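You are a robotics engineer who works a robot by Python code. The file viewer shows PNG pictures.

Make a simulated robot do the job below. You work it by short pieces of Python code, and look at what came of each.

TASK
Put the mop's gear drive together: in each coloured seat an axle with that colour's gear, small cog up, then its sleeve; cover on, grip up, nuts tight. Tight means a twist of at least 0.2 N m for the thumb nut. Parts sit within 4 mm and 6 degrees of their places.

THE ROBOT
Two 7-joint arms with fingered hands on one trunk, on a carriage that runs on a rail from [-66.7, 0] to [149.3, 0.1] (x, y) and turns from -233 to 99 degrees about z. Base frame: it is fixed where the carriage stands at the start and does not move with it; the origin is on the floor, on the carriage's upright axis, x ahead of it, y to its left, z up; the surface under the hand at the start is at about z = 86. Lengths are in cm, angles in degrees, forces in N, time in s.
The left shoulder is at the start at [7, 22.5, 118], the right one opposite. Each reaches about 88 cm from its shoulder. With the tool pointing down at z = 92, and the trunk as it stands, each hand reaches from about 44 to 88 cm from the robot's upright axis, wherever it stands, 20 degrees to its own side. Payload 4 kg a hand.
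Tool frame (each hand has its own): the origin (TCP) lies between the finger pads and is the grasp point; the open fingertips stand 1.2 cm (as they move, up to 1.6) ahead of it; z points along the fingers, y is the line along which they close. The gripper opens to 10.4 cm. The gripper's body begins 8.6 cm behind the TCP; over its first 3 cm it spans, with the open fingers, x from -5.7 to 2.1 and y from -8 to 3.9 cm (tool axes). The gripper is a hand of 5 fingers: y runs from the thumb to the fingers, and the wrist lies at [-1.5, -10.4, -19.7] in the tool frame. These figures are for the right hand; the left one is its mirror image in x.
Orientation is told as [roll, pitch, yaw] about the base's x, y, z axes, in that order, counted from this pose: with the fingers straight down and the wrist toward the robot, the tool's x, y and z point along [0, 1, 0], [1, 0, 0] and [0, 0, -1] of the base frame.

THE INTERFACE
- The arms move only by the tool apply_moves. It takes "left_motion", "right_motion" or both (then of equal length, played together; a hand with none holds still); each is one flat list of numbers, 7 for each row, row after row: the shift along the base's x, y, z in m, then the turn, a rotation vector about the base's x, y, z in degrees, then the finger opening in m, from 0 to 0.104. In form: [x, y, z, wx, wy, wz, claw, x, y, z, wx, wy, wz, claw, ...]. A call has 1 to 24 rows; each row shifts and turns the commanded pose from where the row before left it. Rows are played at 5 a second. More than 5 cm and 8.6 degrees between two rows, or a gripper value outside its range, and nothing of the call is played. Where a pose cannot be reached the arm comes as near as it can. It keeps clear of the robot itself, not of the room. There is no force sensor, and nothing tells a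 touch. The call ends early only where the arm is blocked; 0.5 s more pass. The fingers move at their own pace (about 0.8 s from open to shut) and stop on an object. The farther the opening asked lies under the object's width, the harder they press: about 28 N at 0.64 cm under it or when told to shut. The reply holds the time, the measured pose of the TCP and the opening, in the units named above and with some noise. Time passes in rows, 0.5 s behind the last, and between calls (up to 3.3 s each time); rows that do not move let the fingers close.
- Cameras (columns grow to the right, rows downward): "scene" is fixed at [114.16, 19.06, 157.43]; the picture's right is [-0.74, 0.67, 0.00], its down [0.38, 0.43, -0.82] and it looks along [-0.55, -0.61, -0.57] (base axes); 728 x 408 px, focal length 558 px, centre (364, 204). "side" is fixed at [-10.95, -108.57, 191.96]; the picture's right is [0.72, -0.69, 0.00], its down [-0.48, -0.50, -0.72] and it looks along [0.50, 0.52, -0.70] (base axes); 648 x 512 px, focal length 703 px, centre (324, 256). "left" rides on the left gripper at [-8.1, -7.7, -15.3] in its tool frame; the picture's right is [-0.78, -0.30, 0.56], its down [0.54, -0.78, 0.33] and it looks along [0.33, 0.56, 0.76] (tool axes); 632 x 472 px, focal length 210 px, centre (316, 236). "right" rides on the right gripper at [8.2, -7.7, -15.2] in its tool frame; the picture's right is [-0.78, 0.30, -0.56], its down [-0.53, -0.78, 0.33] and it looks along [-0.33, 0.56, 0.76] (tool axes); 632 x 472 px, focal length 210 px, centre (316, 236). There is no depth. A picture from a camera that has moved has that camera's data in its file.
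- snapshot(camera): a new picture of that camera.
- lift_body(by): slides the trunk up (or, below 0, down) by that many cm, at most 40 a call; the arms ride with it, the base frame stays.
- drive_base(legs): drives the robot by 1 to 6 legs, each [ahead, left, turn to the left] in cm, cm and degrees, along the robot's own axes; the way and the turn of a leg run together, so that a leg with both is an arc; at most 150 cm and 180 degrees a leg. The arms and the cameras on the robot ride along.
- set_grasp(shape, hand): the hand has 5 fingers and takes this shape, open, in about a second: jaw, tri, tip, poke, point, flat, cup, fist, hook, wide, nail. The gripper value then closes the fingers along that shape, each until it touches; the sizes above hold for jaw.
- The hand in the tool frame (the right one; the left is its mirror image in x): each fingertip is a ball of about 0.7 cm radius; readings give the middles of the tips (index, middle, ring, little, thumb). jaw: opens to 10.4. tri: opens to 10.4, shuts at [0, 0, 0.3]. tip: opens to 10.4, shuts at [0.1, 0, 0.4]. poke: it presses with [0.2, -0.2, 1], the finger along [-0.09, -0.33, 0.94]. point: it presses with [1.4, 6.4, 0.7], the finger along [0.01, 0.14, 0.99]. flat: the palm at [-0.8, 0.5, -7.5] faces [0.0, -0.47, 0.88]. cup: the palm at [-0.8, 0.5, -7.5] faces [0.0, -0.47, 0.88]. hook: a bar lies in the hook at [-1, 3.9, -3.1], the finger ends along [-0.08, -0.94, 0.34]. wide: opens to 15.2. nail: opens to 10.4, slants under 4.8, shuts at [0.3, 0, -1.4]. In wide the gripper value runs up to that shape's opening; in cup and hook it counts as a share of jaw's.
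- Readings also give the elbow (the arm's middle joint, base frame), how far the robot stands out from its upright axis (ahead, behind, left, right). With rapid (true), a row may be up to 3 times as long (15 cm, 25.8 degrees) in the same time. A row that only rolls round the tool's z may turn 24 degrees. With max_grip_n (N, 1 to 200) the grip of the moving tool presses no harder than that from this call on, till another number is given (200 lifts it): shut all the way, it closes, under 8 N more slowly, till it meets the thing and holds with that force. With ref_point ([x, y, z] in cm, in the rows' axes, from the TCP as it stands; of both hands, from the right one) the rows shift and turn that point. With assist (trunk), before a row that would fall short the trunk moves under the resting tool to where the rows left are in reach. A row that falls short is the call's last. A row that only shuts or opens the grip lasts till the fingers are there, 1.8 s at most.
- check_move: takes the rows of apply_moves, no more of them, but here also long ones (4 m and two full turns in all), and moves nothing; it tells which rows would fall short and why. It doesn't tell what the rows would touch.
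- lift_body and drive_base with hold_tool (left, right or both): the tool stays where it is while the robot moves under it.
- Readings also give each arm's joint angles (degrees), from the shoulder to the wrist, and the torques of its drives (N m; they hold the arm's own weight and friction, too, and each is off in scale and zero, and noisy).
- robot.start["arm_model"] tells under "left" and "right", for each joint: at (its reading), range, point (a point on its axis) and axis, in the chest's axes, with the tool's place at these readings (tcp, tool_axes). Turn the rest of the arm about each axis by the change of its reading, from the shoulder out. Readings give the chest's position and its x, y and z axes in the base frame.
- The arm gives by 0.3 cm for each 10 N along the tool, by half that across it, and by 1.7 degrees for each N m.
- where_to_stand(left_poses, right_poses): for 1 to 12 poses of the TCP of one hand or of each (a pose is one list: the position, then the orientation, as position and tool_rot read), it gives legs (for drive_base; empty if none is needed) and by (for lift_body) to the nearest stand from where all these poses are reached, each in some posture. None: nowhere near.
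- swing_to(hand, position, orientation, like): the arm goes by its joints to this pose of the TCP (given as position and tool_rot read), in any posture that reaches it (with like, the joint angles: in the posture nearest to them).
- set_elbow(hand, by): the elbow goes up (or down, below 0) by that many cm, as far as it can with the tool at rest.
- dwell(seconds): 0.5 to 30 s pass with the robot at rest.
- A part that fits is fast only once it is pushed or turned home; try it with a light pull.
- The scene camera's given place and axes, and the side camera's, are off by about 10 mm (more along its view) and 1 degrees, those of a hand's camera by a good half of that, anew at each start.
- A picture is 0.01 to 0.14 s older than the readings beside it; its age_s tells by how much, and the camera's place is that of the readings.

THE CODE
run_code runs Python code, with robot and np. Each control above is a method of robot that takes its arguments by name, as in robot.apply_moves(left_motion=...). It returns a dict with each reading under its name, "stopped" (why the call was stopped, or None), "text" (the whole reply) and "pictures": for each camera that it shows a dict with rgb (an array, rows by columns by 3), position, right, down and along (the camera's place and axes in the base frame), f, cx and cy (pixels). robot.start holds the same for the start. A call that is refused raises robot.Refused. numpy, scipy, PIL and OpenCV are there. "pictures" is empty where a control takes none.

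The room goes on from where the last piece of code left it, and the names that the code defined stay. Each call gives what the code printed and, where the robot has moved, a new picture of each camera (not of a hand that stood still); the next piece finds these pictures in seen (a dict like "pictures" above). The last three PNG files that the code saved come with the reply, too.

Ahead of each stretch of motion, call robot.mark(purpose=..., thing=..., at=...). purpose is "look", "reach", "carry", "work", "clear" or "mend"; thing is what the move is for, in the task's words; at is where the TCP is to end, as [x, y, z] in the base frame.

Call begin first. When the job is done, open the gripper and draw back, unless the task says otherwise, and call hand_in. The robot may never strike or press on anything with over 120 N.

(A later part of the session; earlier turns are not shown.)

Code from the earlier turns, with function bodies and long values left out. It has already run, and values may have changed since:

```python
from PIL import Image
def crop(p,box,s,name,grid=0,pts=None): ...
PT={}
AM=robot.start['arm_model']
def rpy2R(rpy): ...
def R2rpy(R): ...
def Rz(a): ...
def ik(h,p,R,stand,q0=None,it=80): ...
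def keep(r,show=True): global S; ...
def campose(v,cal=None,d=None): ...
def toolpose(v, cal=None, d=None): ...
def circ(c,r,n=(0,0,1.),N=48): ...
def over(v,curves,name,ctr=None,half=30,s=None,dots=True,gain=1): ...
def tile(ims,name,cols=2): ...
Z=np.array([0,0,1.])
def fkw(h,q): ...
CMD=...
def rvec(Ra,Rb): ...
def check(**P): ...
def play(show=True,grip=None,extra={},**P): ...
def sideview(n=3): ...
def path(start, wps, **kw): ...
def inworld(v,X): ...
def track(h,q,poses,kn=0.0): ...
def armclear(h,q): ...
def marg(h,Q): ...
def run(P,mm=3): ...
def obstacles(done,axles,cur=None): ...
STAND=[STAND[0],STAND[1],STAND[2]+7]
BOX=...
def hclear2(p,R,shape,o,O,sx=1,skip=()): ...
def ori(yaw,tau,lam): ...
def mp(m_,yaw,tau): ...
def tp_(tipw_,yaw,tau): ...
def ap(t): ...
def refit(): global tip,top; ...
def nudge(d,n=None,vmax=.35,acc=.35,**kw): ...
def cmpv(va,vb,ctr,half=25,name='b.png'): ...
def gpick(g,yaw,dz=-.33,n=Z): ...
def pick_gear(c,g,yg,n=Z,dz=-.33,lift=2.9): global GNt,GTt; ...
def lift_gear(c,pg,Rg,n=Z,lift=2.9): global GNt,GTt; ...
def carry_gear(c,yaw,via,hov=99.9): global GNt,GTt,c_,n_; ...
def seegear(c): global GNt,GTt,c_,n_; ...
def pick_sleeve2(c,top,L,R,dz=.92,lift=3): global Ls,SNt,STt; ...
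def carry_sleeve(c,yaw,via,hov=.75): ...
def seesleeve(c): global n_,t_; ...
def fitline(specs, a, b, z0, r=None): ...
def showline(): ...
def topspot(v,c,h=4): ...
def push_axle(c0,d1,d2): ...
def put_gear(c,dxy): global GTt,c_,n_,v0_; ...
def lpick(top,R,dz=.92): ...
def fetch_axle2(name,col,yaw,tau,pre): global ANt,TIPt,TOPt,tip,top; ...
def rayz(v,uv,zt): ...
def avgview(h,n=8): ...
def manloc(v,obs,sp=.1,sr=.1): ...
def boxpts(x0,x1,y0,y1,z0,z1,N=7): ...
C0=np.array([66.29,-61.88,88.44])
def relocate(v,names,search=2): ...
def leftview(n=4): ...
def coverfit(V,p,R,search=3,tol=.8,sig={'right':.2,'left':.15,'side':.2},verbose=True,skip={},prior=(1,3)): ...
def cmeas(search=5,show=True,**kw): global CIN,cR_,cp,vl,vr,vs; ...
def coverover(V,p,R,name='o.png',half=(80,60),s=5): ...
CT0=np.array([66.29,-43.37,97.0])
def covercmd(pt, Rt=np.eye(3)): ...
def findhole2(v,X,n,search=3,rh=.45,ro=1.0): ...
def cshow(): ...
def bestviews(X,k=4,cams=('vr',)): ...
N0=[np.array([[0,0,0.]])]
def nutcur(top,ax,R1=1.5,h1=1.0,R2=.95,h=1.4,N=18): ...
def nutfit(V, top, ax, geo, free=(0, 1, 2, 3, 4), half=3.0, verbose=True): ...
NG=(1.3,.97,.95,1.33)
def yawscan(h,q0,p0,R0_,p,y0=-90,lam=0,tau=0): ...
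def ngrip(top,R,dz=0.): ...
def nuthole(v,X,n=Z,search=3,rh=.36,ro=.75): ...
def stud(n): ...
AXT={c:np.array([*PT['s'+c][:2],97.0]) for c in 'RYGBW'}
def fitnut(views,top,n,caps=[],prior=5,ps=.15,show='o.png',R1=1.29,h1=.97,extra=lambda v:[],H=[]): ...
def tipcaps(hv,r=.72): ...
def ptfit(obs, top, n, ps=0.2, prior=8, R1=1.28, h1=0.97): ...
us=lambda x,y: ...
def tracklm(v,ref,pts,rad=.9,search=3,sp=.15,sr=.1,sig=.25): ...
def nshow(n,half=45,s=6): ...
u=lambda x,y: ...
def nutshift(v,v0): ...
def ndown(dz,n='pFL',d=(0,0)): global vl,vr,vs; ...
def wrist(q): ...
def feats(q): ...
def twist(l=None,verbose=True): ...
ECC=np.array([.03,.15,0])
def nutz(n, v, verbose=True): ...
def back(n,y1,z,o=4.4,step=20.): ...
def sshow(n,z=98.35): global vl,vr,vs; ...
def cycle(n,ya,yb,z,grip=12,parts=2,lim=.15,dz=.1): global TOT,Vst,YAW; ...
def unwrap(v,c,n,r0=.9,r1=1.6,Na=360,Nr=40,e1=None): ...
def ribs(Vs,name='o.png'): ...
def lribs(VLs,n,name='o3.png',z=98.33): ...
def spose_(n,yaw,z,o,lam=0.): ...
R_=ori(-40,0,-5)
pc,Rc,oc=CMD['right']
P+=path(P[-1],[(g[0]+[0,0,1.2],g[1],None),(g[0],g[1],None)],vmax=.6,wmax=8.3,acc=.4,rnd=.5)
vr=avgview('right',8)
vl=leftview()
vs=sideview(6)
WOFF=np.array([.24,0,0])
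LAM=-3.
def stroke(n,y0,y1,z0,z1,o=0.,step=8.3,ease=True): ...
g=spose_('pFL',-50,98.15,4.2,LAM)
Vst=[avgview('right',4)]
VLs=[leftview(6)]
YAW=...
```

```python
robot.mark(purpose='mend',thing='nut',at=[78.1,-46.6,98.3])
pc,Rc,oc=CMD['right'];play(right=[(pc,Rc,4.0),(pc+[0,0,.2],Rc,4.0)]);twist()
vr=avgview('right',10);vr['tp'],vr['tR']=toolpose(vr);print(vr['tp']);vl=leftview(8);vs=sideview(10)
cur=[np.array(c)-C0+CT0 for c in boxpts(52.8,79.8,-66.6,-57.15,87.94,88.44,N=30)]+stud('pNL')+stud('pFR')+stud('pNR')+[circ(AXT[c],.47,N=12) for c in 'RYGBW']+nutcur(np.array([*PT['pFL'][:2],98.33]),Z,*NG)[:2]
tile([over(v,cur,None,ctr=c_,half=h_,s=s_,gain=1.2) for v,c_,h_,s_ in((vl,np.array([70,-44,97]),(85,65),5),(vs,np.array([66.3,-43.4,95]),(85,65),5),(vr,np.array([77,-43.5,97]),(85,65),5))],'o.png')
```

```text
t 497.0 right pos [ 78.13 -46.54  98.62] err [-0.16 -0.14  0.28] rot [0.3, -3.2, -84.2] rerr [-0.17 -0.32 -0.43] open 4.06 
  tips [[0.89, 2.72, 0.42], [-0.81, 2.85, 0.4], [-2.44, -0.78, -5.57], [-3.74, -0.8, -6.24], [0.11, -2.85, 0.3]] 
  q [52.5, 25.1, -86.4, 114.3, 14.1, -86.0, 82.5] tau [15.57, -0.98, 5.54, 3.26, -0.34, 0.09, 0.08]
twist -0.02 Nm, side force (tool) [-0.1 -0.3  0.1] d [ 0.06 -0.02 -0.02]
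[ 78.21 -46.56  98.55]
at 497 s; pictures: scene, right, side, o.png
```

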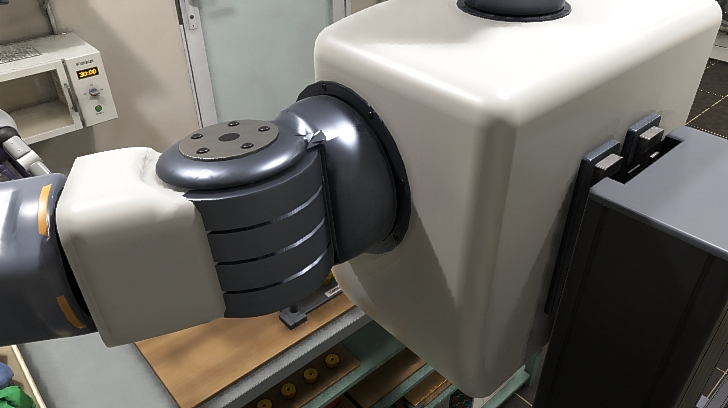

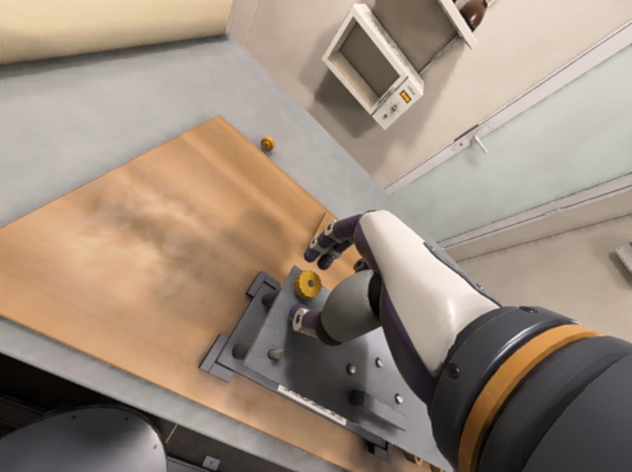

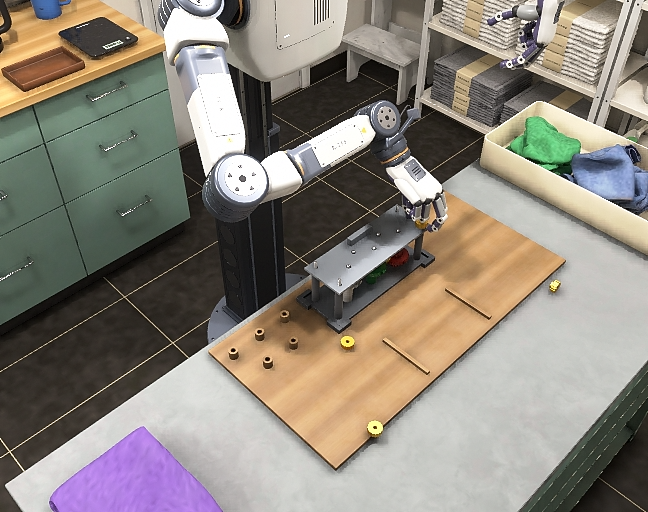

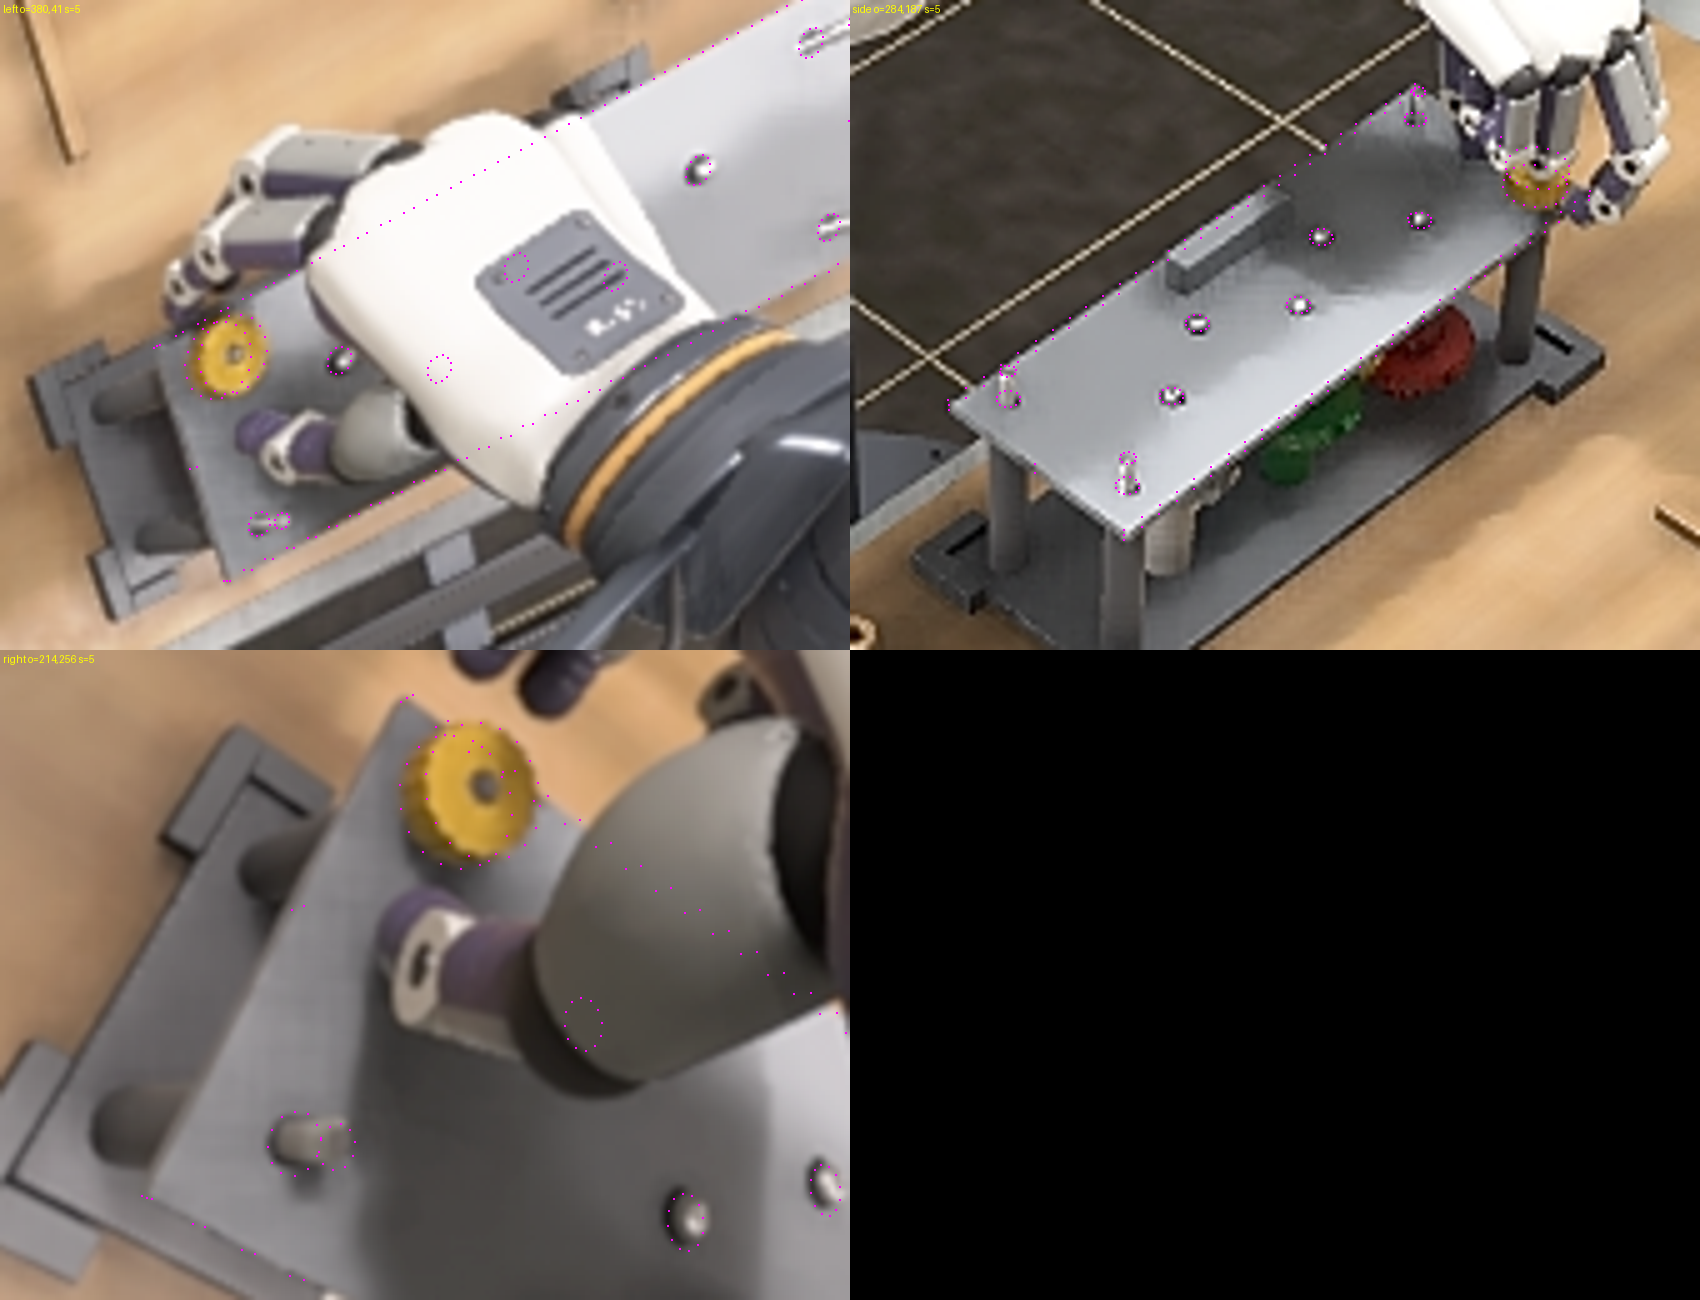

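```python
robot.mark(purpose='work',thing='nut',at=[78.1,-46.6,98.2])
WOFF=np.array([.2,0.05,0]);YAW=-83.75
P=stroke('pFL',YAW,-50,98.35,98.05,o=4.0);YAW=-50;g=P[-1]
play(right=P+[g,(g[0],g[1],1.55)],grip=200);twist();Vst=[avgview('right',4)];VLs=[leftview(6)]
def tsteps(n,ys,z,o,lim=.38):
    global YAW
    for y in ys:
        play(right=stroke(n,YAW,y,z,z,o=o,step=5.7),show=False);YAW=y;T=np.array(S['right_fingertips'])[[0,1,4]]
        print(y,S['right_position'],S['right_tool_rot'],T.tolist(),S['right_opening'],end=' ');m,f=twist();Vst.append(avgview('right',4));VLs.append(leftview(6))
        if m>lim or np.linalg.norm(f)>5 or abs(T[2,0])>.7: break
tsteps('pFL',(-61.25,-72.5,-83.75),98.05,1.55)
sshow('pFL');ribs(Vst,'o2.png')
```

```text
t 500.8 right pos [ 77.99 -46.52  98.36] err [-0.18 -0.11  0.32] rot [0.1, -3.0, -50.7] rerr [ 0.06 -0.08 -0.69] open 2.04 
  tips [[0.87, 1.47, 0.43], [-0.91, 1.73, 0.28], [-2.56, -0.4, -6.62], [-3.67, -0.49, -7.09], [-0.02, -1.57, 0.18]] 
  q [59.7, 34.3, -91.5, 113.5, 28.0, -55.8, 53.8] tau [14.77, -0.37, 5.93, 2.78, -0.1, 0.55, 0.11]
twist -0.02 Nm, side force (tool) [ 0.7  0.1 -0.1] d [0.08 0.15 0.01]
-61.25 [78.01, -46.33, 98.35] [0.2, -3.1, -61.5] [[0.9, 1.48, 0.27], [-0.8, 1.78, 0.25], [-0.34, -1.55, 0.21]] 1.96 twist -0.05 Nm, side force (tool) [-0.6 -1.3  0.7] d [ 0.2  -0.24 -0.09]
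-72.5 [78.12, -46.42, 98.32] [0.5, -3.0, -72.6] [[0.91, 1.42, 0.27], [-0.8, 1.78, 0.25], [-0.44, -1.49, 0.12]] 1.96 twist 0.09 Nm, side force (tool) [-1.6 -0.5  0.4] d [ 0.02 -0.44  0.  ]
-83.75 [78.52, -46.7, 98.42] [0.8, -3.2, -84.1] [[0.8, 0.91, 0.2], [-0.84, 1.41, 0.3], [1.06, -0.08, -0.18]] 1.6 twist 0.08 Nm, side force (tool) [-8.1 -3.4  2.4] d [ 0.65 -1.95 -0.3 ]
top 98.26
centre in tool -0.10 0.20; centre in tool -0.25 0.25; centre in tool -0.25 0.25; centre in tool -0.45 -0.00;
at 504 s; pictures: scene, right, side, o.png, o2.png
```

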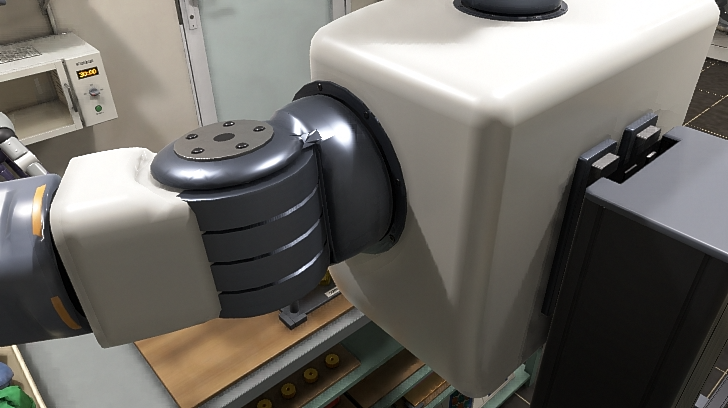

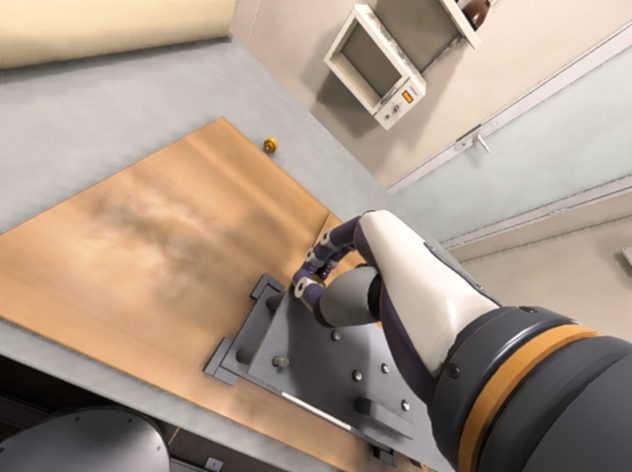

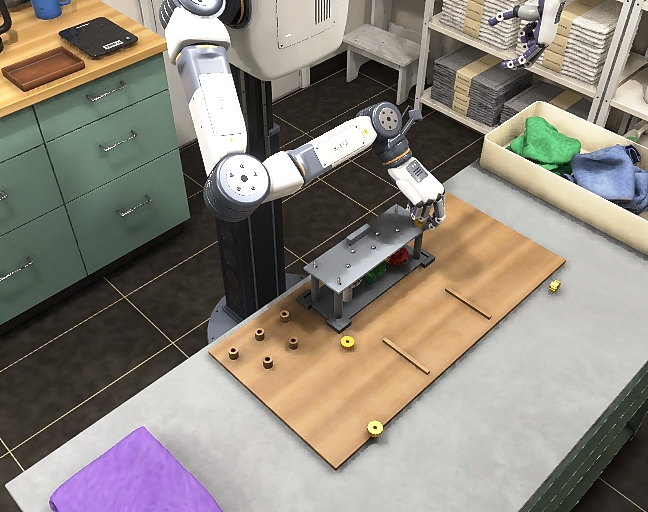

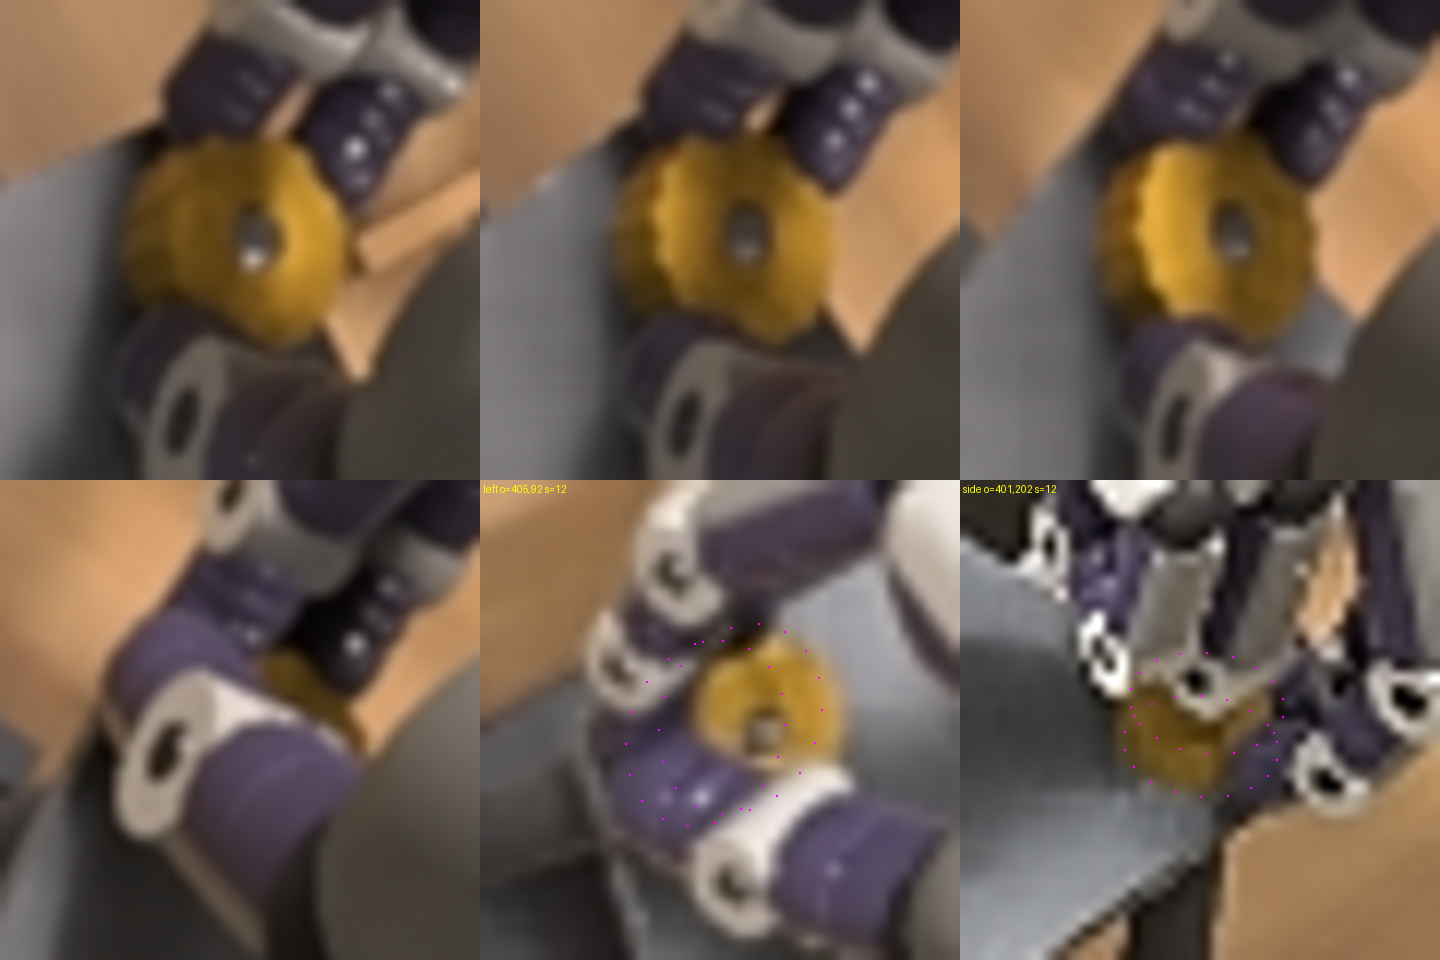

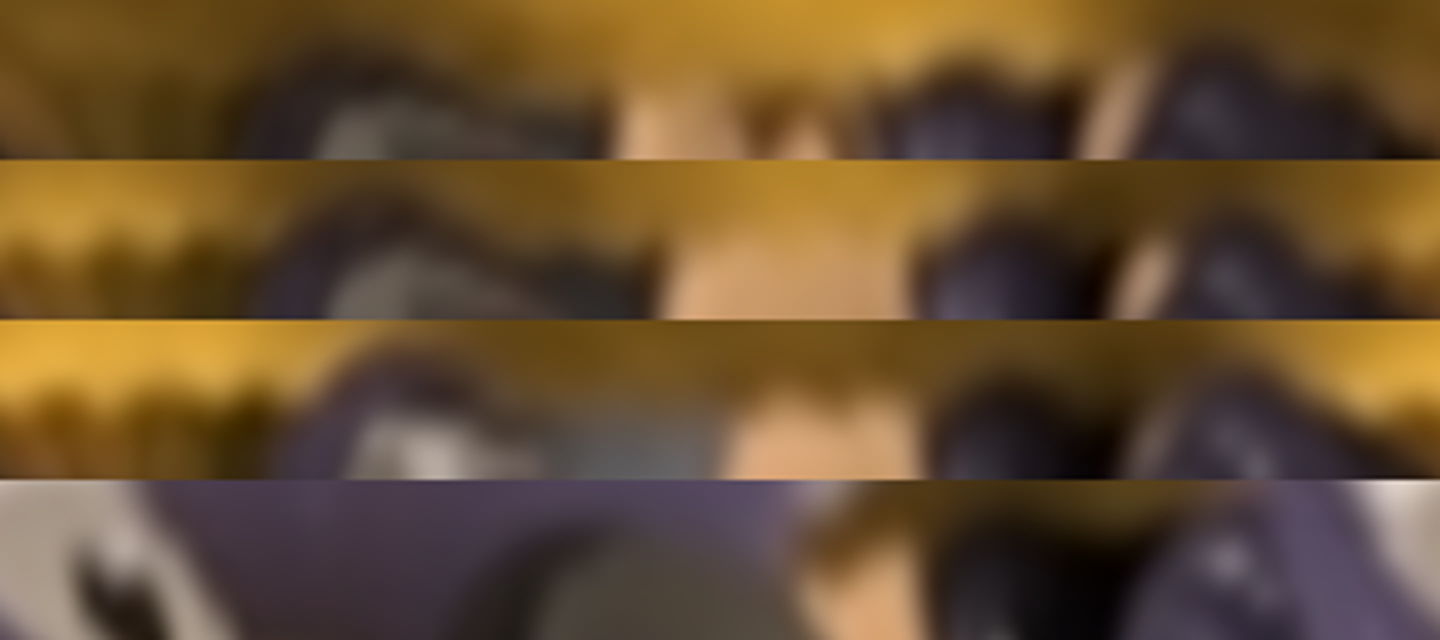

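```python
robot.mark(purpose='mend',thing='nut',at=[78.1,-46.6,102])
pc,Rc,oc=CMD['right'];P=[(pc,Rc,4.0)];P+=path(P[0],[(pc+[0,0,4],Rc,None)],vmax=1.5,acc=.6)
play(right=P,grip=8)
def obst(nuts,skip=None):
    O=obstacles('RYGBW',[])
    for n in nuts:
        O[n+'n']=(*PT[n][:2],1.32,98.4)
    if skip:
        for k in(skip+'n',skip+'s'): O.pop(k,None)
    return O
BOX['cover']=(52.8,79.8,-48.1,-38.65,97.0)
PIN=np.array([.05,0,.35])
def oriH(h,yaw,tau,lam=0): return ori(yaw,tau if h=='right' else -tau,lam)
def tpose(h,n,yaw,tau,z=97.92,o=3.4):
    R=oriH(h,yaw,tau);return np.array([*PT[n][:2],z])-R@(PIN*[1 if h=='right' else -1,1,1]),R,o
def scan(h,n,nuts,taus,yaws):
    sx=1 if h=='right' else -1;O=obst(nuts,n)
    for tau in taus:
        row=[]
        for y in yaws:
            p,R,o=tpose(h,n,y,tau);c=hclear2(p,R,'tip',3.4,O,sx,skip=(0,1,18,19))[0]
            if c<.3: continue
            best=None
            for q0 in ([50,30,-70,100,20,-60,50],[30,50,-50,110,-20,-30,20],[60,20,-90,90,90,-60,-60]):
                q0=np.array(q0,float)*([1]*7 if h=='right' else [1,1,-1,1,-1,-1,-1]);q,e,m,el=ik(h,p,R,STAND,q0,it=50)
                if e<.2 and m>4:
                    ac=armclear(h,q)[0]
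                    if ac>1 and(best is None or m>best[0]): best=(m,ac)
            if best: row.append('%d(c%.1f m%.0f a%.0f)'%(y,c,*best))
        print(h,n,tau,' '.join(row))
import time;t0=time.time()
scan('right','pFL',[],(50,60,70,-60),range(-210,90,15));print(time.time()-t0)
scan('right','pNL',['pFL'],(60,70),range(-240,0,15))
scan('right','pFR',['pNR'],(70,),range(-180,0,15));scan('right','pNR',['pFR'],(70,),range(-210,-30,15))
scan('left','pFL',[],(70,80),range(-180,0,15));scan('left','pNL',['pFL'],(70,),range(-150,30,15))
print(S['left_joint angles'],AM['left']['range'])
```

```text
t 506.7 right pos [ 78.2  -46.32 102.15] err [-0.05  0.03  0.11] rot [0.5, -3.1, -84.1] rerr [-0.05 -0.51 -0.32] open 4.19 
  tips [[0.93, 2.72, 0.35], [-0.92, 2.71, 0.5], [-2.53, -0.74, -5.55], [-3.61, -0.83, -6.23], [-0.06, -2.8, 0.29]] 
  q [55.6, 25.2, -84.1, 118.0, 18.4, -90.1, 81.7] tau [15.19, -1.0, 5.61, 2.67, -0.37, 0.18, 0.07]
right pFL 50 -60(c0.6 m49 a6) -45(c0.6 m50 a6) -30(c0.6 m41 a6) -15(c0.6 m29 a8) 0(c0.6 m17 a11) 15(c0.6 m5 a11)
right pFL 60 -60(c0.3 m51 a3) -45(c0.4 m46 a3) -30(c0.4 m34 a4) -15(c0.4 m21 a7) 0(c0.4 m5 a11)
right pFL 70 -30(c0.3 m27 a2) -15(c0.3 m12 a7)
right pFL -60 -75(c0.5 m10 a8) -60(c0.5 m18 a7) -45(c0.5 m28 a6) -30(c0.5 m32 a6) -15(c0.5 m28 a6) 0(c0.5 m27 a7) 15(c0.5 m29 a8) 30(c0.4 m34 a7)
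6.473006010055542
right pNL 60 -180(c0.5 m11 a11) -165(c0.5 m20 a11)
right pNL 70 -180(c0.4 m6 a11) -165(c0.4 m11 a11)
right pFR 70 -45(c0.6 m19 a3) -30(c0.4 m5 a6)
right pNR 70 -210(c0.3 m6 a8) -195(c0.3 m8 a9) -180(c0.3 m9 a11) -165(c0.3 m14 a11) -150(c0.4 m21 a11) -135(c0.5 m24 a11) -120(c0.4 m29 a9) -105(c0.4 m36 a6) -90(c0.4 m44 a3)
left pFL 70 -165(c0.4 m8 a9) -90(c0.3 m40 a9) -75(c0.3 m17 a8)
left pFL 80 
left pNL 70 -90(c0.4 m33 a9) -75(c0.4 m17 a9) -60(c0.4 m7 a11) -30(c0.5 m28 a11) -15(c0.3 m19 a11) 0(c0.3 m9 a11)
[82.9, 65.1, -69.0, 102.7, -67.5, 106.8, -126.6] [[-66.0, 170.0], [-23.0, 147.0], [-147.0, 147.0], [2.0, 144.0], [-164.0, 164.0], [-115.0, 115.0], [-172.0, 172.0]]
at 507 s; pictures: scene, right, side
```

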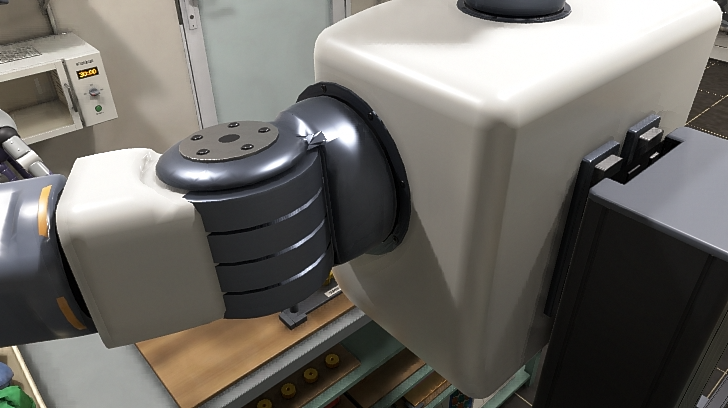

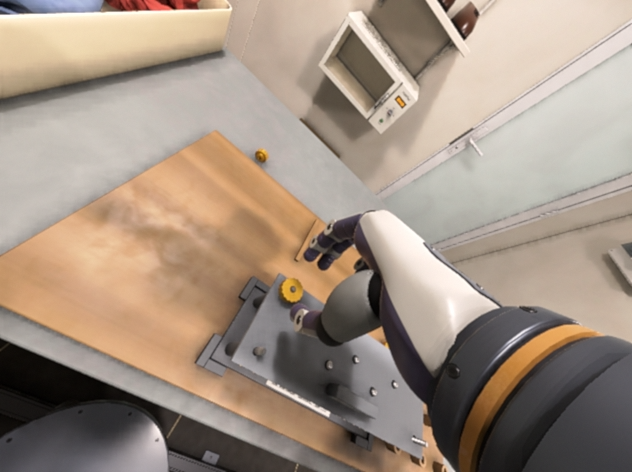

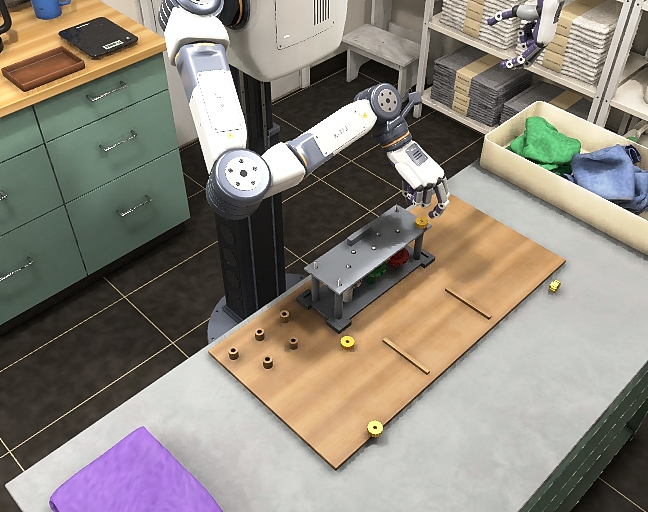

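```python
O=obst([],'pFL')
for tau in(-60,-65,-70,-75):
    print(tau,[(y,hclear2(*tpose('right','pFL',y,tau)[:2],'tip',3.4,O,1,skip=(0,1,2,18,19,20))[:2]) for y in(30,15,0,-15,-30,-45,-60)])
for y0 in(15,0,-15):
    g=tpose('right','pFL',y0,-68)
    P=path(CMD['right'],[(g[0]+[0,0,3],g[1],3.6)],vmax=2,wmax=8.3,acc=1)+[g]+[tpose('right','pFL',y,-68) for y in np.arange(y0,y0-46,-5)]
    Q=track('right',S['right_joint angles'],P);print(y0,len(P),marg('right',Q),Q[-11].round(),Q[-1].round(),min(armclear('right',q)[0] for q in Q),min(hclear2(p,R,'tip',o,O)[0] for p,R,o in P[:-11]),check(right=P)[:100])
    print('  cam',g[0]+g[1]@[8.2,-7.7,-15.2],'wrist',g[0]+g[1]@[-1.5,-10.4,-19.7],'elbow',fkw('right',Q[-11])[2][3])
```

```text
-60 [(30, (0.52, 'cover')), (15, (0.71, 'cover')), (0, (0.71, 'cover')), (-15, (0.71, 'cover')), (-30, (0.71, 'cover')), (-45, (0.68, 'cover')), (-60, (0.61, 'cover'))]
-65 [(30, (0.17, 'pNLs')), (15, (0.62, 'cover')), (0, (0.62, 'cover')), (-15, (0.62, 'cover')), (-30, (0.47, 'pNLs')), (-45, (0.43, 'pNLs')), (-60, (0.56, 'cover'))]
-70 [(30, (-0.3, 'pNLs')), (15, (0.35, 'pNLs')), (0, (0.5, 'xR')), (-15, (0.53, 'cover')), (-30, (0.01, 'pNLs')), (-45, (0.1, 'pNLs')), (-60, (0.51, 'cover'))]
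-75 [(30, (-0.78, 'pNLs')), (15, (0.06, 'pNLs')), (0, (0.36, 'xR')), (-15, (0.44, 'cover')), (-30, (-0.45, 'pNLs')), (-45, (-0.28, 'pNLs')), (-60, (0.44, 'cover'))]
15 27 18.850725746771786 [  70.   35. -128.  113.  -54.  -42.   46.] [  53.   16. -113.  109.  -27.  -92.   30.] 5.661394829194998 2.83 every row is in reach
right fingertips at the last pose, as now bent (base frame): [[80.4, -47.7, 97
  cam [ 66.14 -31.68  96.19] wrist [ 63.39 -31.86 106.87] elbow [ 37.65 -33.55 125.98]
0 26 8.489835139157591 [  71.   26. -132.  115.  -39.  -65.   42.] [  54.    7. -112.  101.  -19. -107.   35.] 5.661394829195001 2.94 every row is in reach
right fingertips at the last pose, as now bent (base frame): [[80.1, -48.3, 97
  cam [ 70.4  -29.1   96.19] wrist [ 67.7  -28.56 106.87] elbow [ 42.59 -36.13 125.37]
-15 24 0.0 [  70.   16. -132.  114.  -26.  -84.   44.] [  54.   -1. -110.   91.   -9. -115.   42.] 5.661394829195003 3.04 every row is in reach
right fingertips at the last pose, as now bent (base frame): [[79.5, -48.8, 97
  cam [ 75.19 -27.7   96.19] wrist [ 72.72 -26.48 106.87] elbow [ 48.13 -37.63 124.2 ]
at 507 s; pictures: scene, side
```

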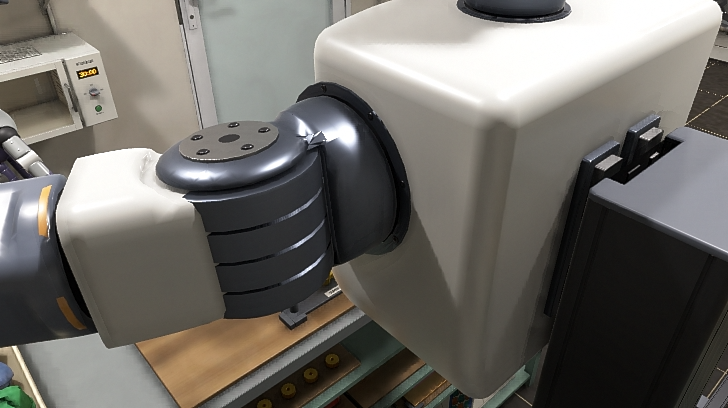

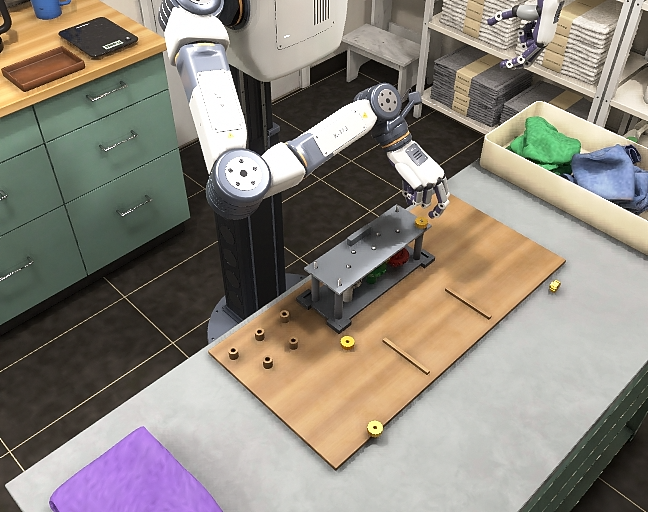

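```python
robot.mark(purpose='reach',thing='nut',at=[78.1,-46.3,98.1])
keep(robot.set_grasp(shape='tip',hand='right'),False);CMD['right'][2]=10.4
TAU=-63;g=tpose('right','pFL',12,TAU)
P=path(CMD['right'],[(g[0]+[0,0,4],g[1],3.7),(g[0]+[0,0,1.0],g[1],None)],vmax=1.2,wmax=8.3,acc=.6,rnd=1)
print([hclear2(p,R,'tip',o,obst(['pFL']))[0] for p,R,o in P])
run(P)
def look3(n=8):
    global vr,vl,vs
    vr=avgview('right',n);vr['tp'],vr['tR']=toolpose(vr);vl=leftview(n);vs=sideview(n);print('tool',vr['tp'],R2rpy(vr['tR']))
def tipshow(n,z=98.33,name='o.png'):
    T=np.array(S['right_fingertips'])[[0,4]];ims=[]
    for v,h_,s_ in((vr,45,7),(vl,26,12),(vs,26,12)):
        t=campose(v)[1];ims.append(over(v,nutcur(np.array([*PT[n][:2],z]),Z,*NG)[:4]+[circ(c,.65,c-t,12) for c in inworld(vr,T)],None,half=h_,s=s_,gain=1.3))
    tile(ims,name,cols=3)
look3();tipshow('pFL')
```

```text
[2.79, 2.66, 2.53, 2.43, 2.35, 2.3, 2.29, 2.31, 2.37, 2.45, 2.56, 2.7, 2.86, 2.99, 2.45, 1.49, 0.84, 0.68]
18 [  71.   36. -125.  117.  -41.  -41.   39.] marg 20.2 j2 37 clear 8.3 every row is in reach
t 511.6 right pos [ 77.99 -46.09  99.42] err [-0.05  0.19  0.3 ] rot [-62.9, -0.3, 12.0] rerr [ 0.16 -0.27  0.  ] open 3.61 
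  tips [[0.0, 2.51, 0.39], [-0.86, -0.32, -4.69], [-2.53, -0.74, -5.55], [-3.61, -0.83, -6.23], [0.01, -2.71, 0.3]] 
  q [70.4, 37.0, -123.6, 117.2, -40.9, -40.1, 38.4] tau [14.17, 1.33, 5.18, 2.8, -0.34, -0.28, 0.13]
tool [ 77.93 -46.24  99.24] [-63.02  -0.19  11.97]
at 512 s; pictures: scene, right, side, o.png
```

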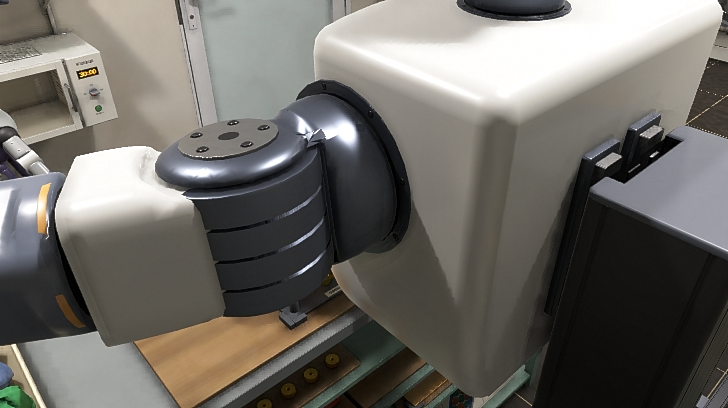

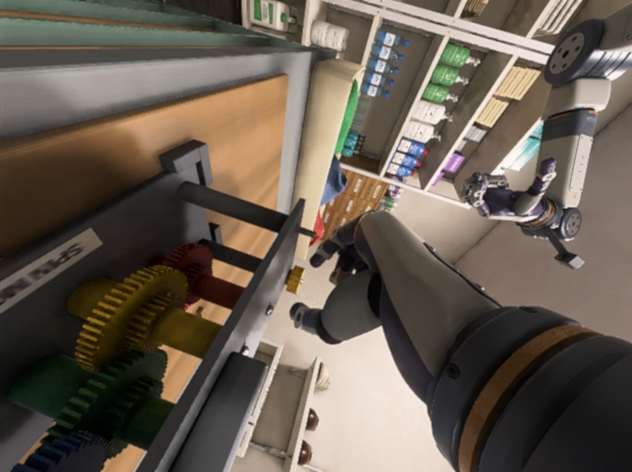

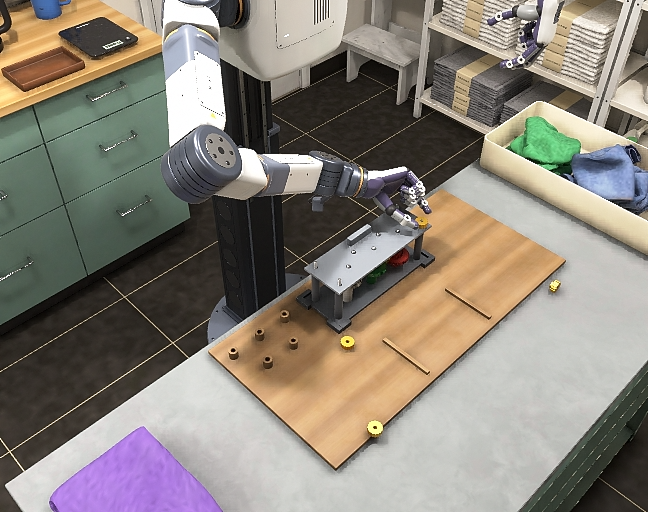

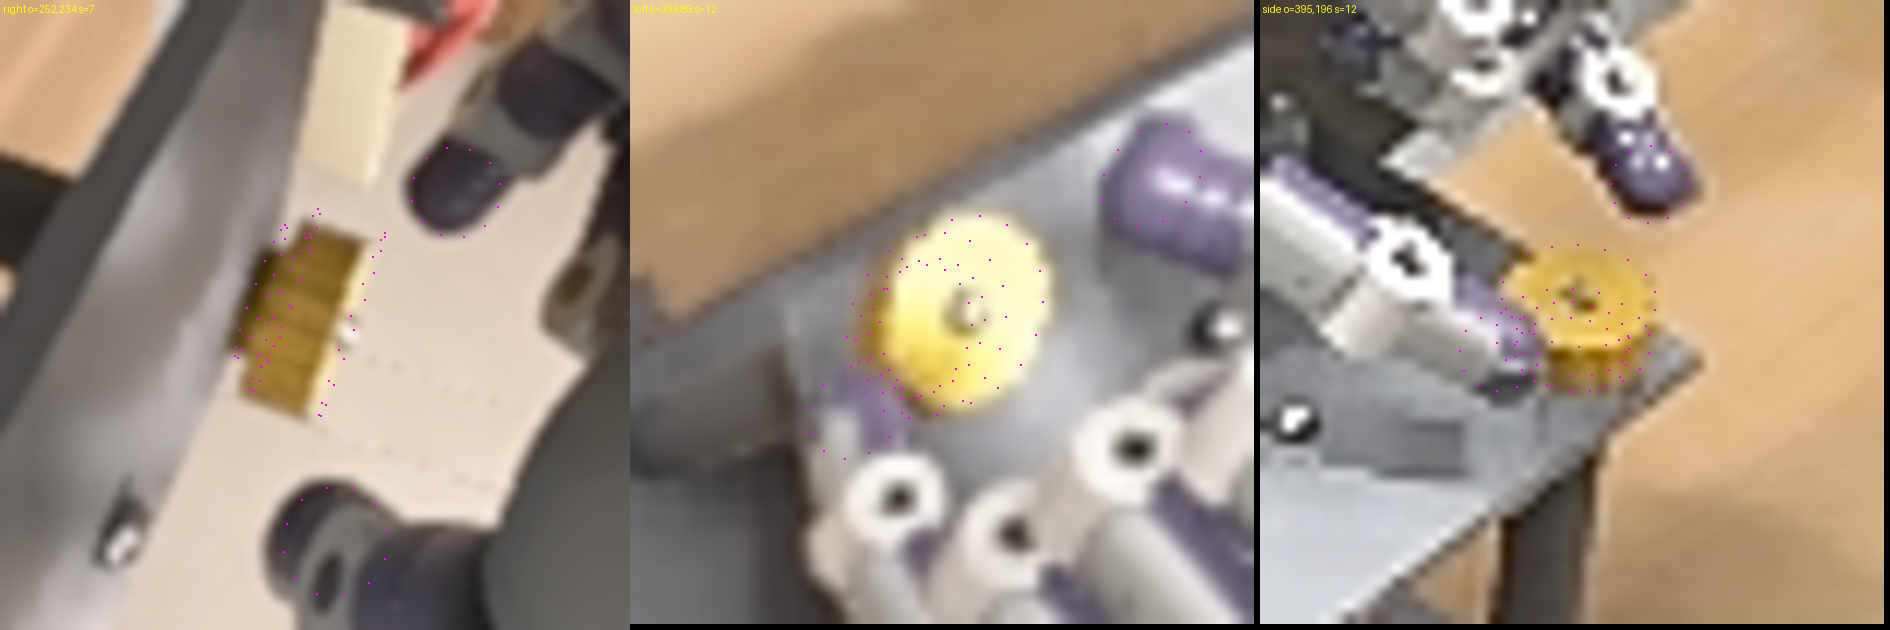

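```python
nudge([.08,-.04,-1.28],vmax=.6,acc=.4);twist();look3();tipshow('pFL')
```

```text
t 512.8 right pos [ 77.99 -46.39  98.06] err [-0.13 -0.07  0.22] rot [-62.8, -0.4, 11.9] rerr [ 0.28 -0.35 -0.1 ] open 3.61 
  tips [[0.0, 2.51, 0.39], [-0.86, -0.32, -4.69], [-2.53, -0.74, -5.55], [-3.61, -0.83, -6.23], [0.01, -2.71, 0.3]] 
  q [69.0, 36.2, -123.8, 115.0, -43.2, -40.0, 40.2] tau [14.05, 0.87, 5.03, 3.15, -0.29, -0.36, 0.1]
twist -0.01 Nm, side force (tool) [-0.1  0.  -0. ] d [-0.02 -0.01 -0.02]
tool [ 77.84 -46.34  98.05] [-63.05  -0.28  11.89]
at 513 s; pictures: scene, right, side, o.png
```

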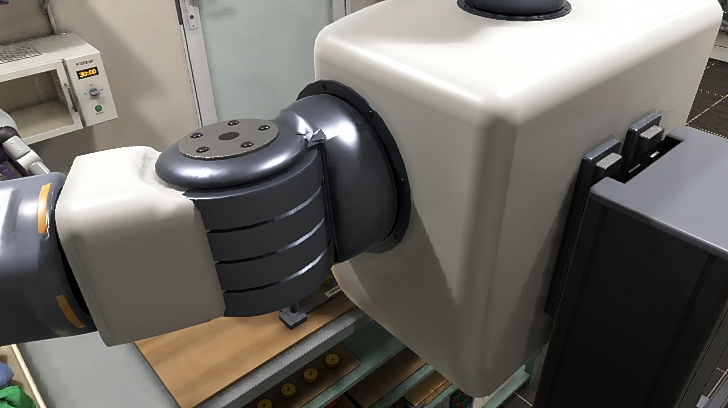

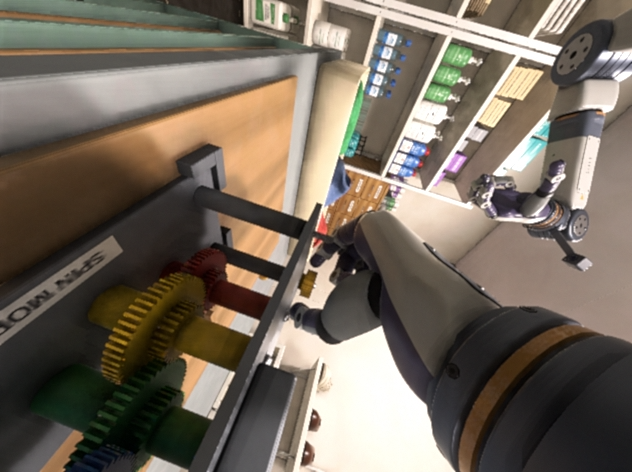

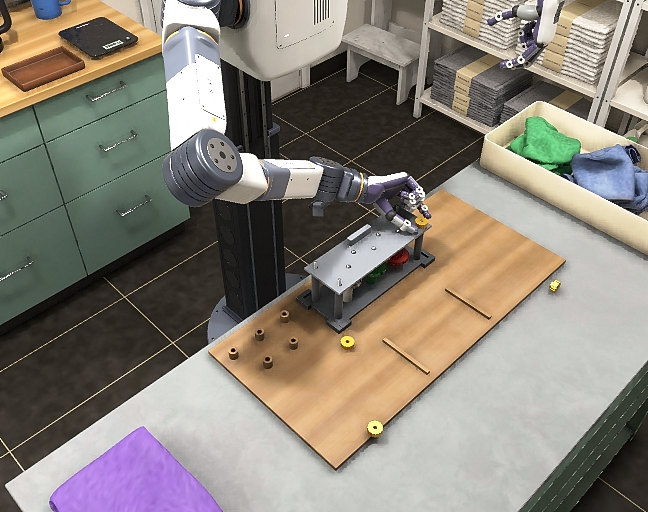

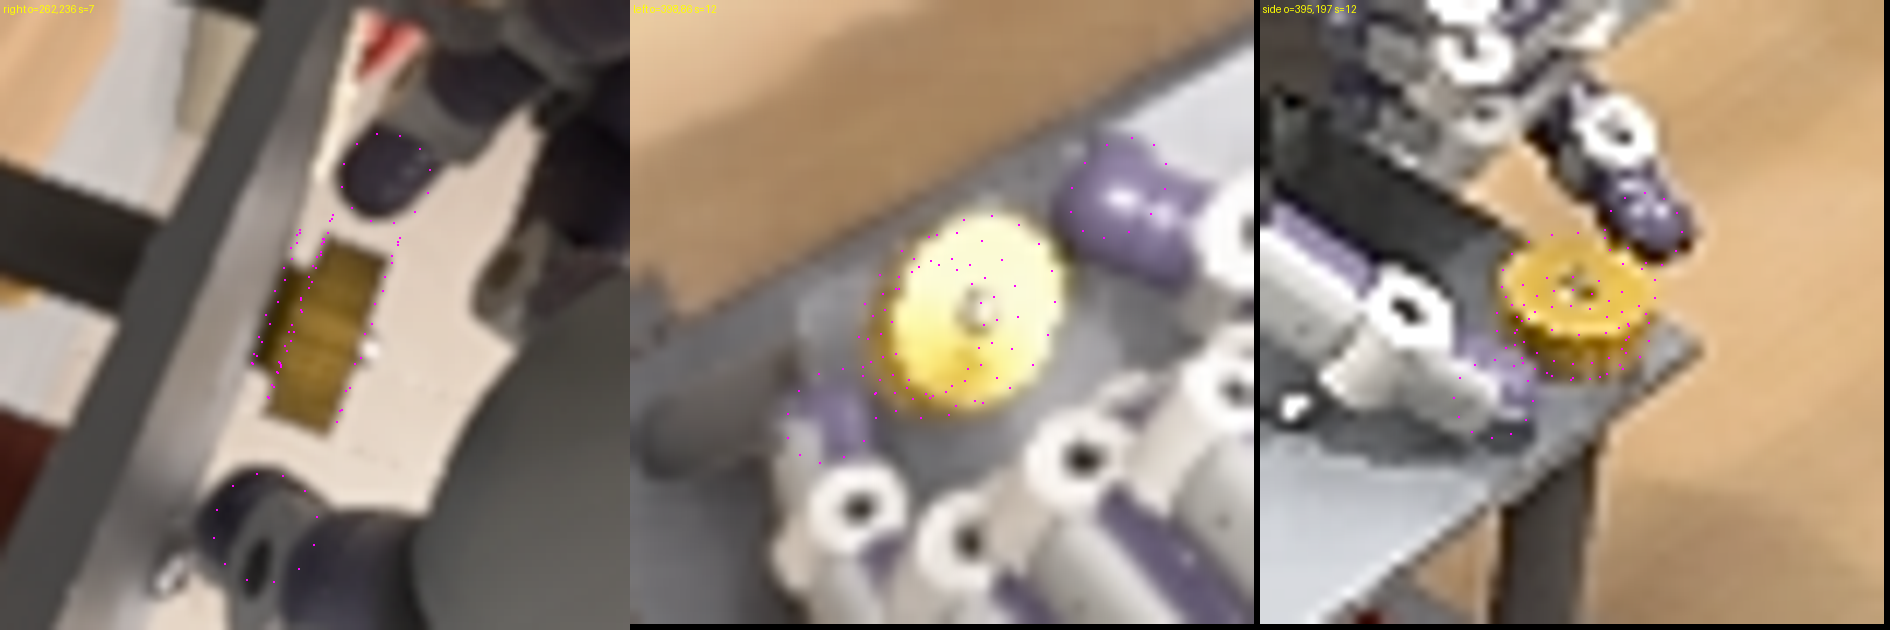

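```python
robot.mark(purpose='work',thing='nut',at=[78.1,-46.3,98.1])
def vturn(h,ang,step=4.,o=0.,pin=PIN):
    pc,Rc,_=CMD[h];c=pc+Rc@pin;N=int(np.ceil(abs(ang)/step));out=[]
    for k in range(1,N+1):
        D=Rz(-ang*k/N);out.append((c+D@(pc-c),D@Rc,o))
    return out
pc,Rc,oc=CMD['right'];pc=pc-[0,0,.06]
play(right=[(pc,Rc,0.),(pc,Rc,0.)],grip=25);twist();VLs=[leftview(6)];Vst=[avgview('right',4)];VSs=[sideview(6)]
def vsteps(h,angs):
    for a in angs:
        play(**{h:vturn(h,a)},show=False);T=np.array(S[h+'_fingertips'])[[0,4]]
        print(a,'err',np.array(S[h+'_position'])-CMD[h][0],'rerr',rvec(CMD[h][1],rpy2R(S[h+'_tool_rot'])),T.tolist(),S[h+'_opening'],end=' ');m,f=twist()
        VLs.append(leftview(6));Vst.append(avgview('right',4));VSs.append(sideview(6))
        if np.abs(T[:,0]).max()>.5 or S[h+'_opening']<1.6 or np.linalg.norm(f)>8: break
def vshow(n):
    X=np.array([*PT[n][:2],98.1]);tile([crop(v['rgb'],(280,248,344,320),6,None) for v in Vst[-4:]]+[over(v,N0,None,ctr=X,half=18,s=11) for v in VLs[-4:]]+[over(v,N0,None,ctr=X,half=16,s=12) for v in VSs[-4:]],'o.png',cols=len(Vst[-4:]))
vsteps('right',(8,8));vshow('pFL');lribs(VLs,'pFL')
```

```text
t 514.5 right pos [ 78.03 -46.45  97.97] err [-0.09 -0.13  0.19] rot [-62.8, -0.2, 11.7] rerr [ 0.24 -0.15 -0.3 ] open 1.7 
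  tips [[-0.04, 1.57, 0.4], [-0.84, -0.21, -5.53], [-2.56, -0.54, -6.36], [-3.57, -0.81, -6.79], [0.09, -1.75, 0.3]] 
  q [69.0, 36.1, -123.9, 115.0, -43.0, -40.2, 40.1] tau [14.43, 0.67, 4.66, 3.11, -0.21, -0.29, 0.11]
twist -0.03 Nm, side force (tool) [ 0.4 -0.1  0. ] d [ 0.06  0.06 -0.01]
8 err [-0.18 -0.02  0.17] rerr [ 0.33 -0.48  0.  ] [[-0.03, 1.53, 0.32], [0.06, -1.82, 0.31]] 1.64 twist 0.09 Nm, side force (tool) [-0.2 -1.3  0.7] d [ 0.13 -0.32  0.04]
8 err [-0.05 -0.12  0.24] rerr [ 0.45 -0.73  0.4 ] [[-0.03, 1.53, 0.32], [-0.08, -1.83, 0.26]] 1.64 twist -0.04 Nm, side force (tool) [-0.1 -2.2  1.1] d [ 0.24 -0.46 -0.08]
at 517 s; pictures: scene, right, side, o.png, o3.png
```

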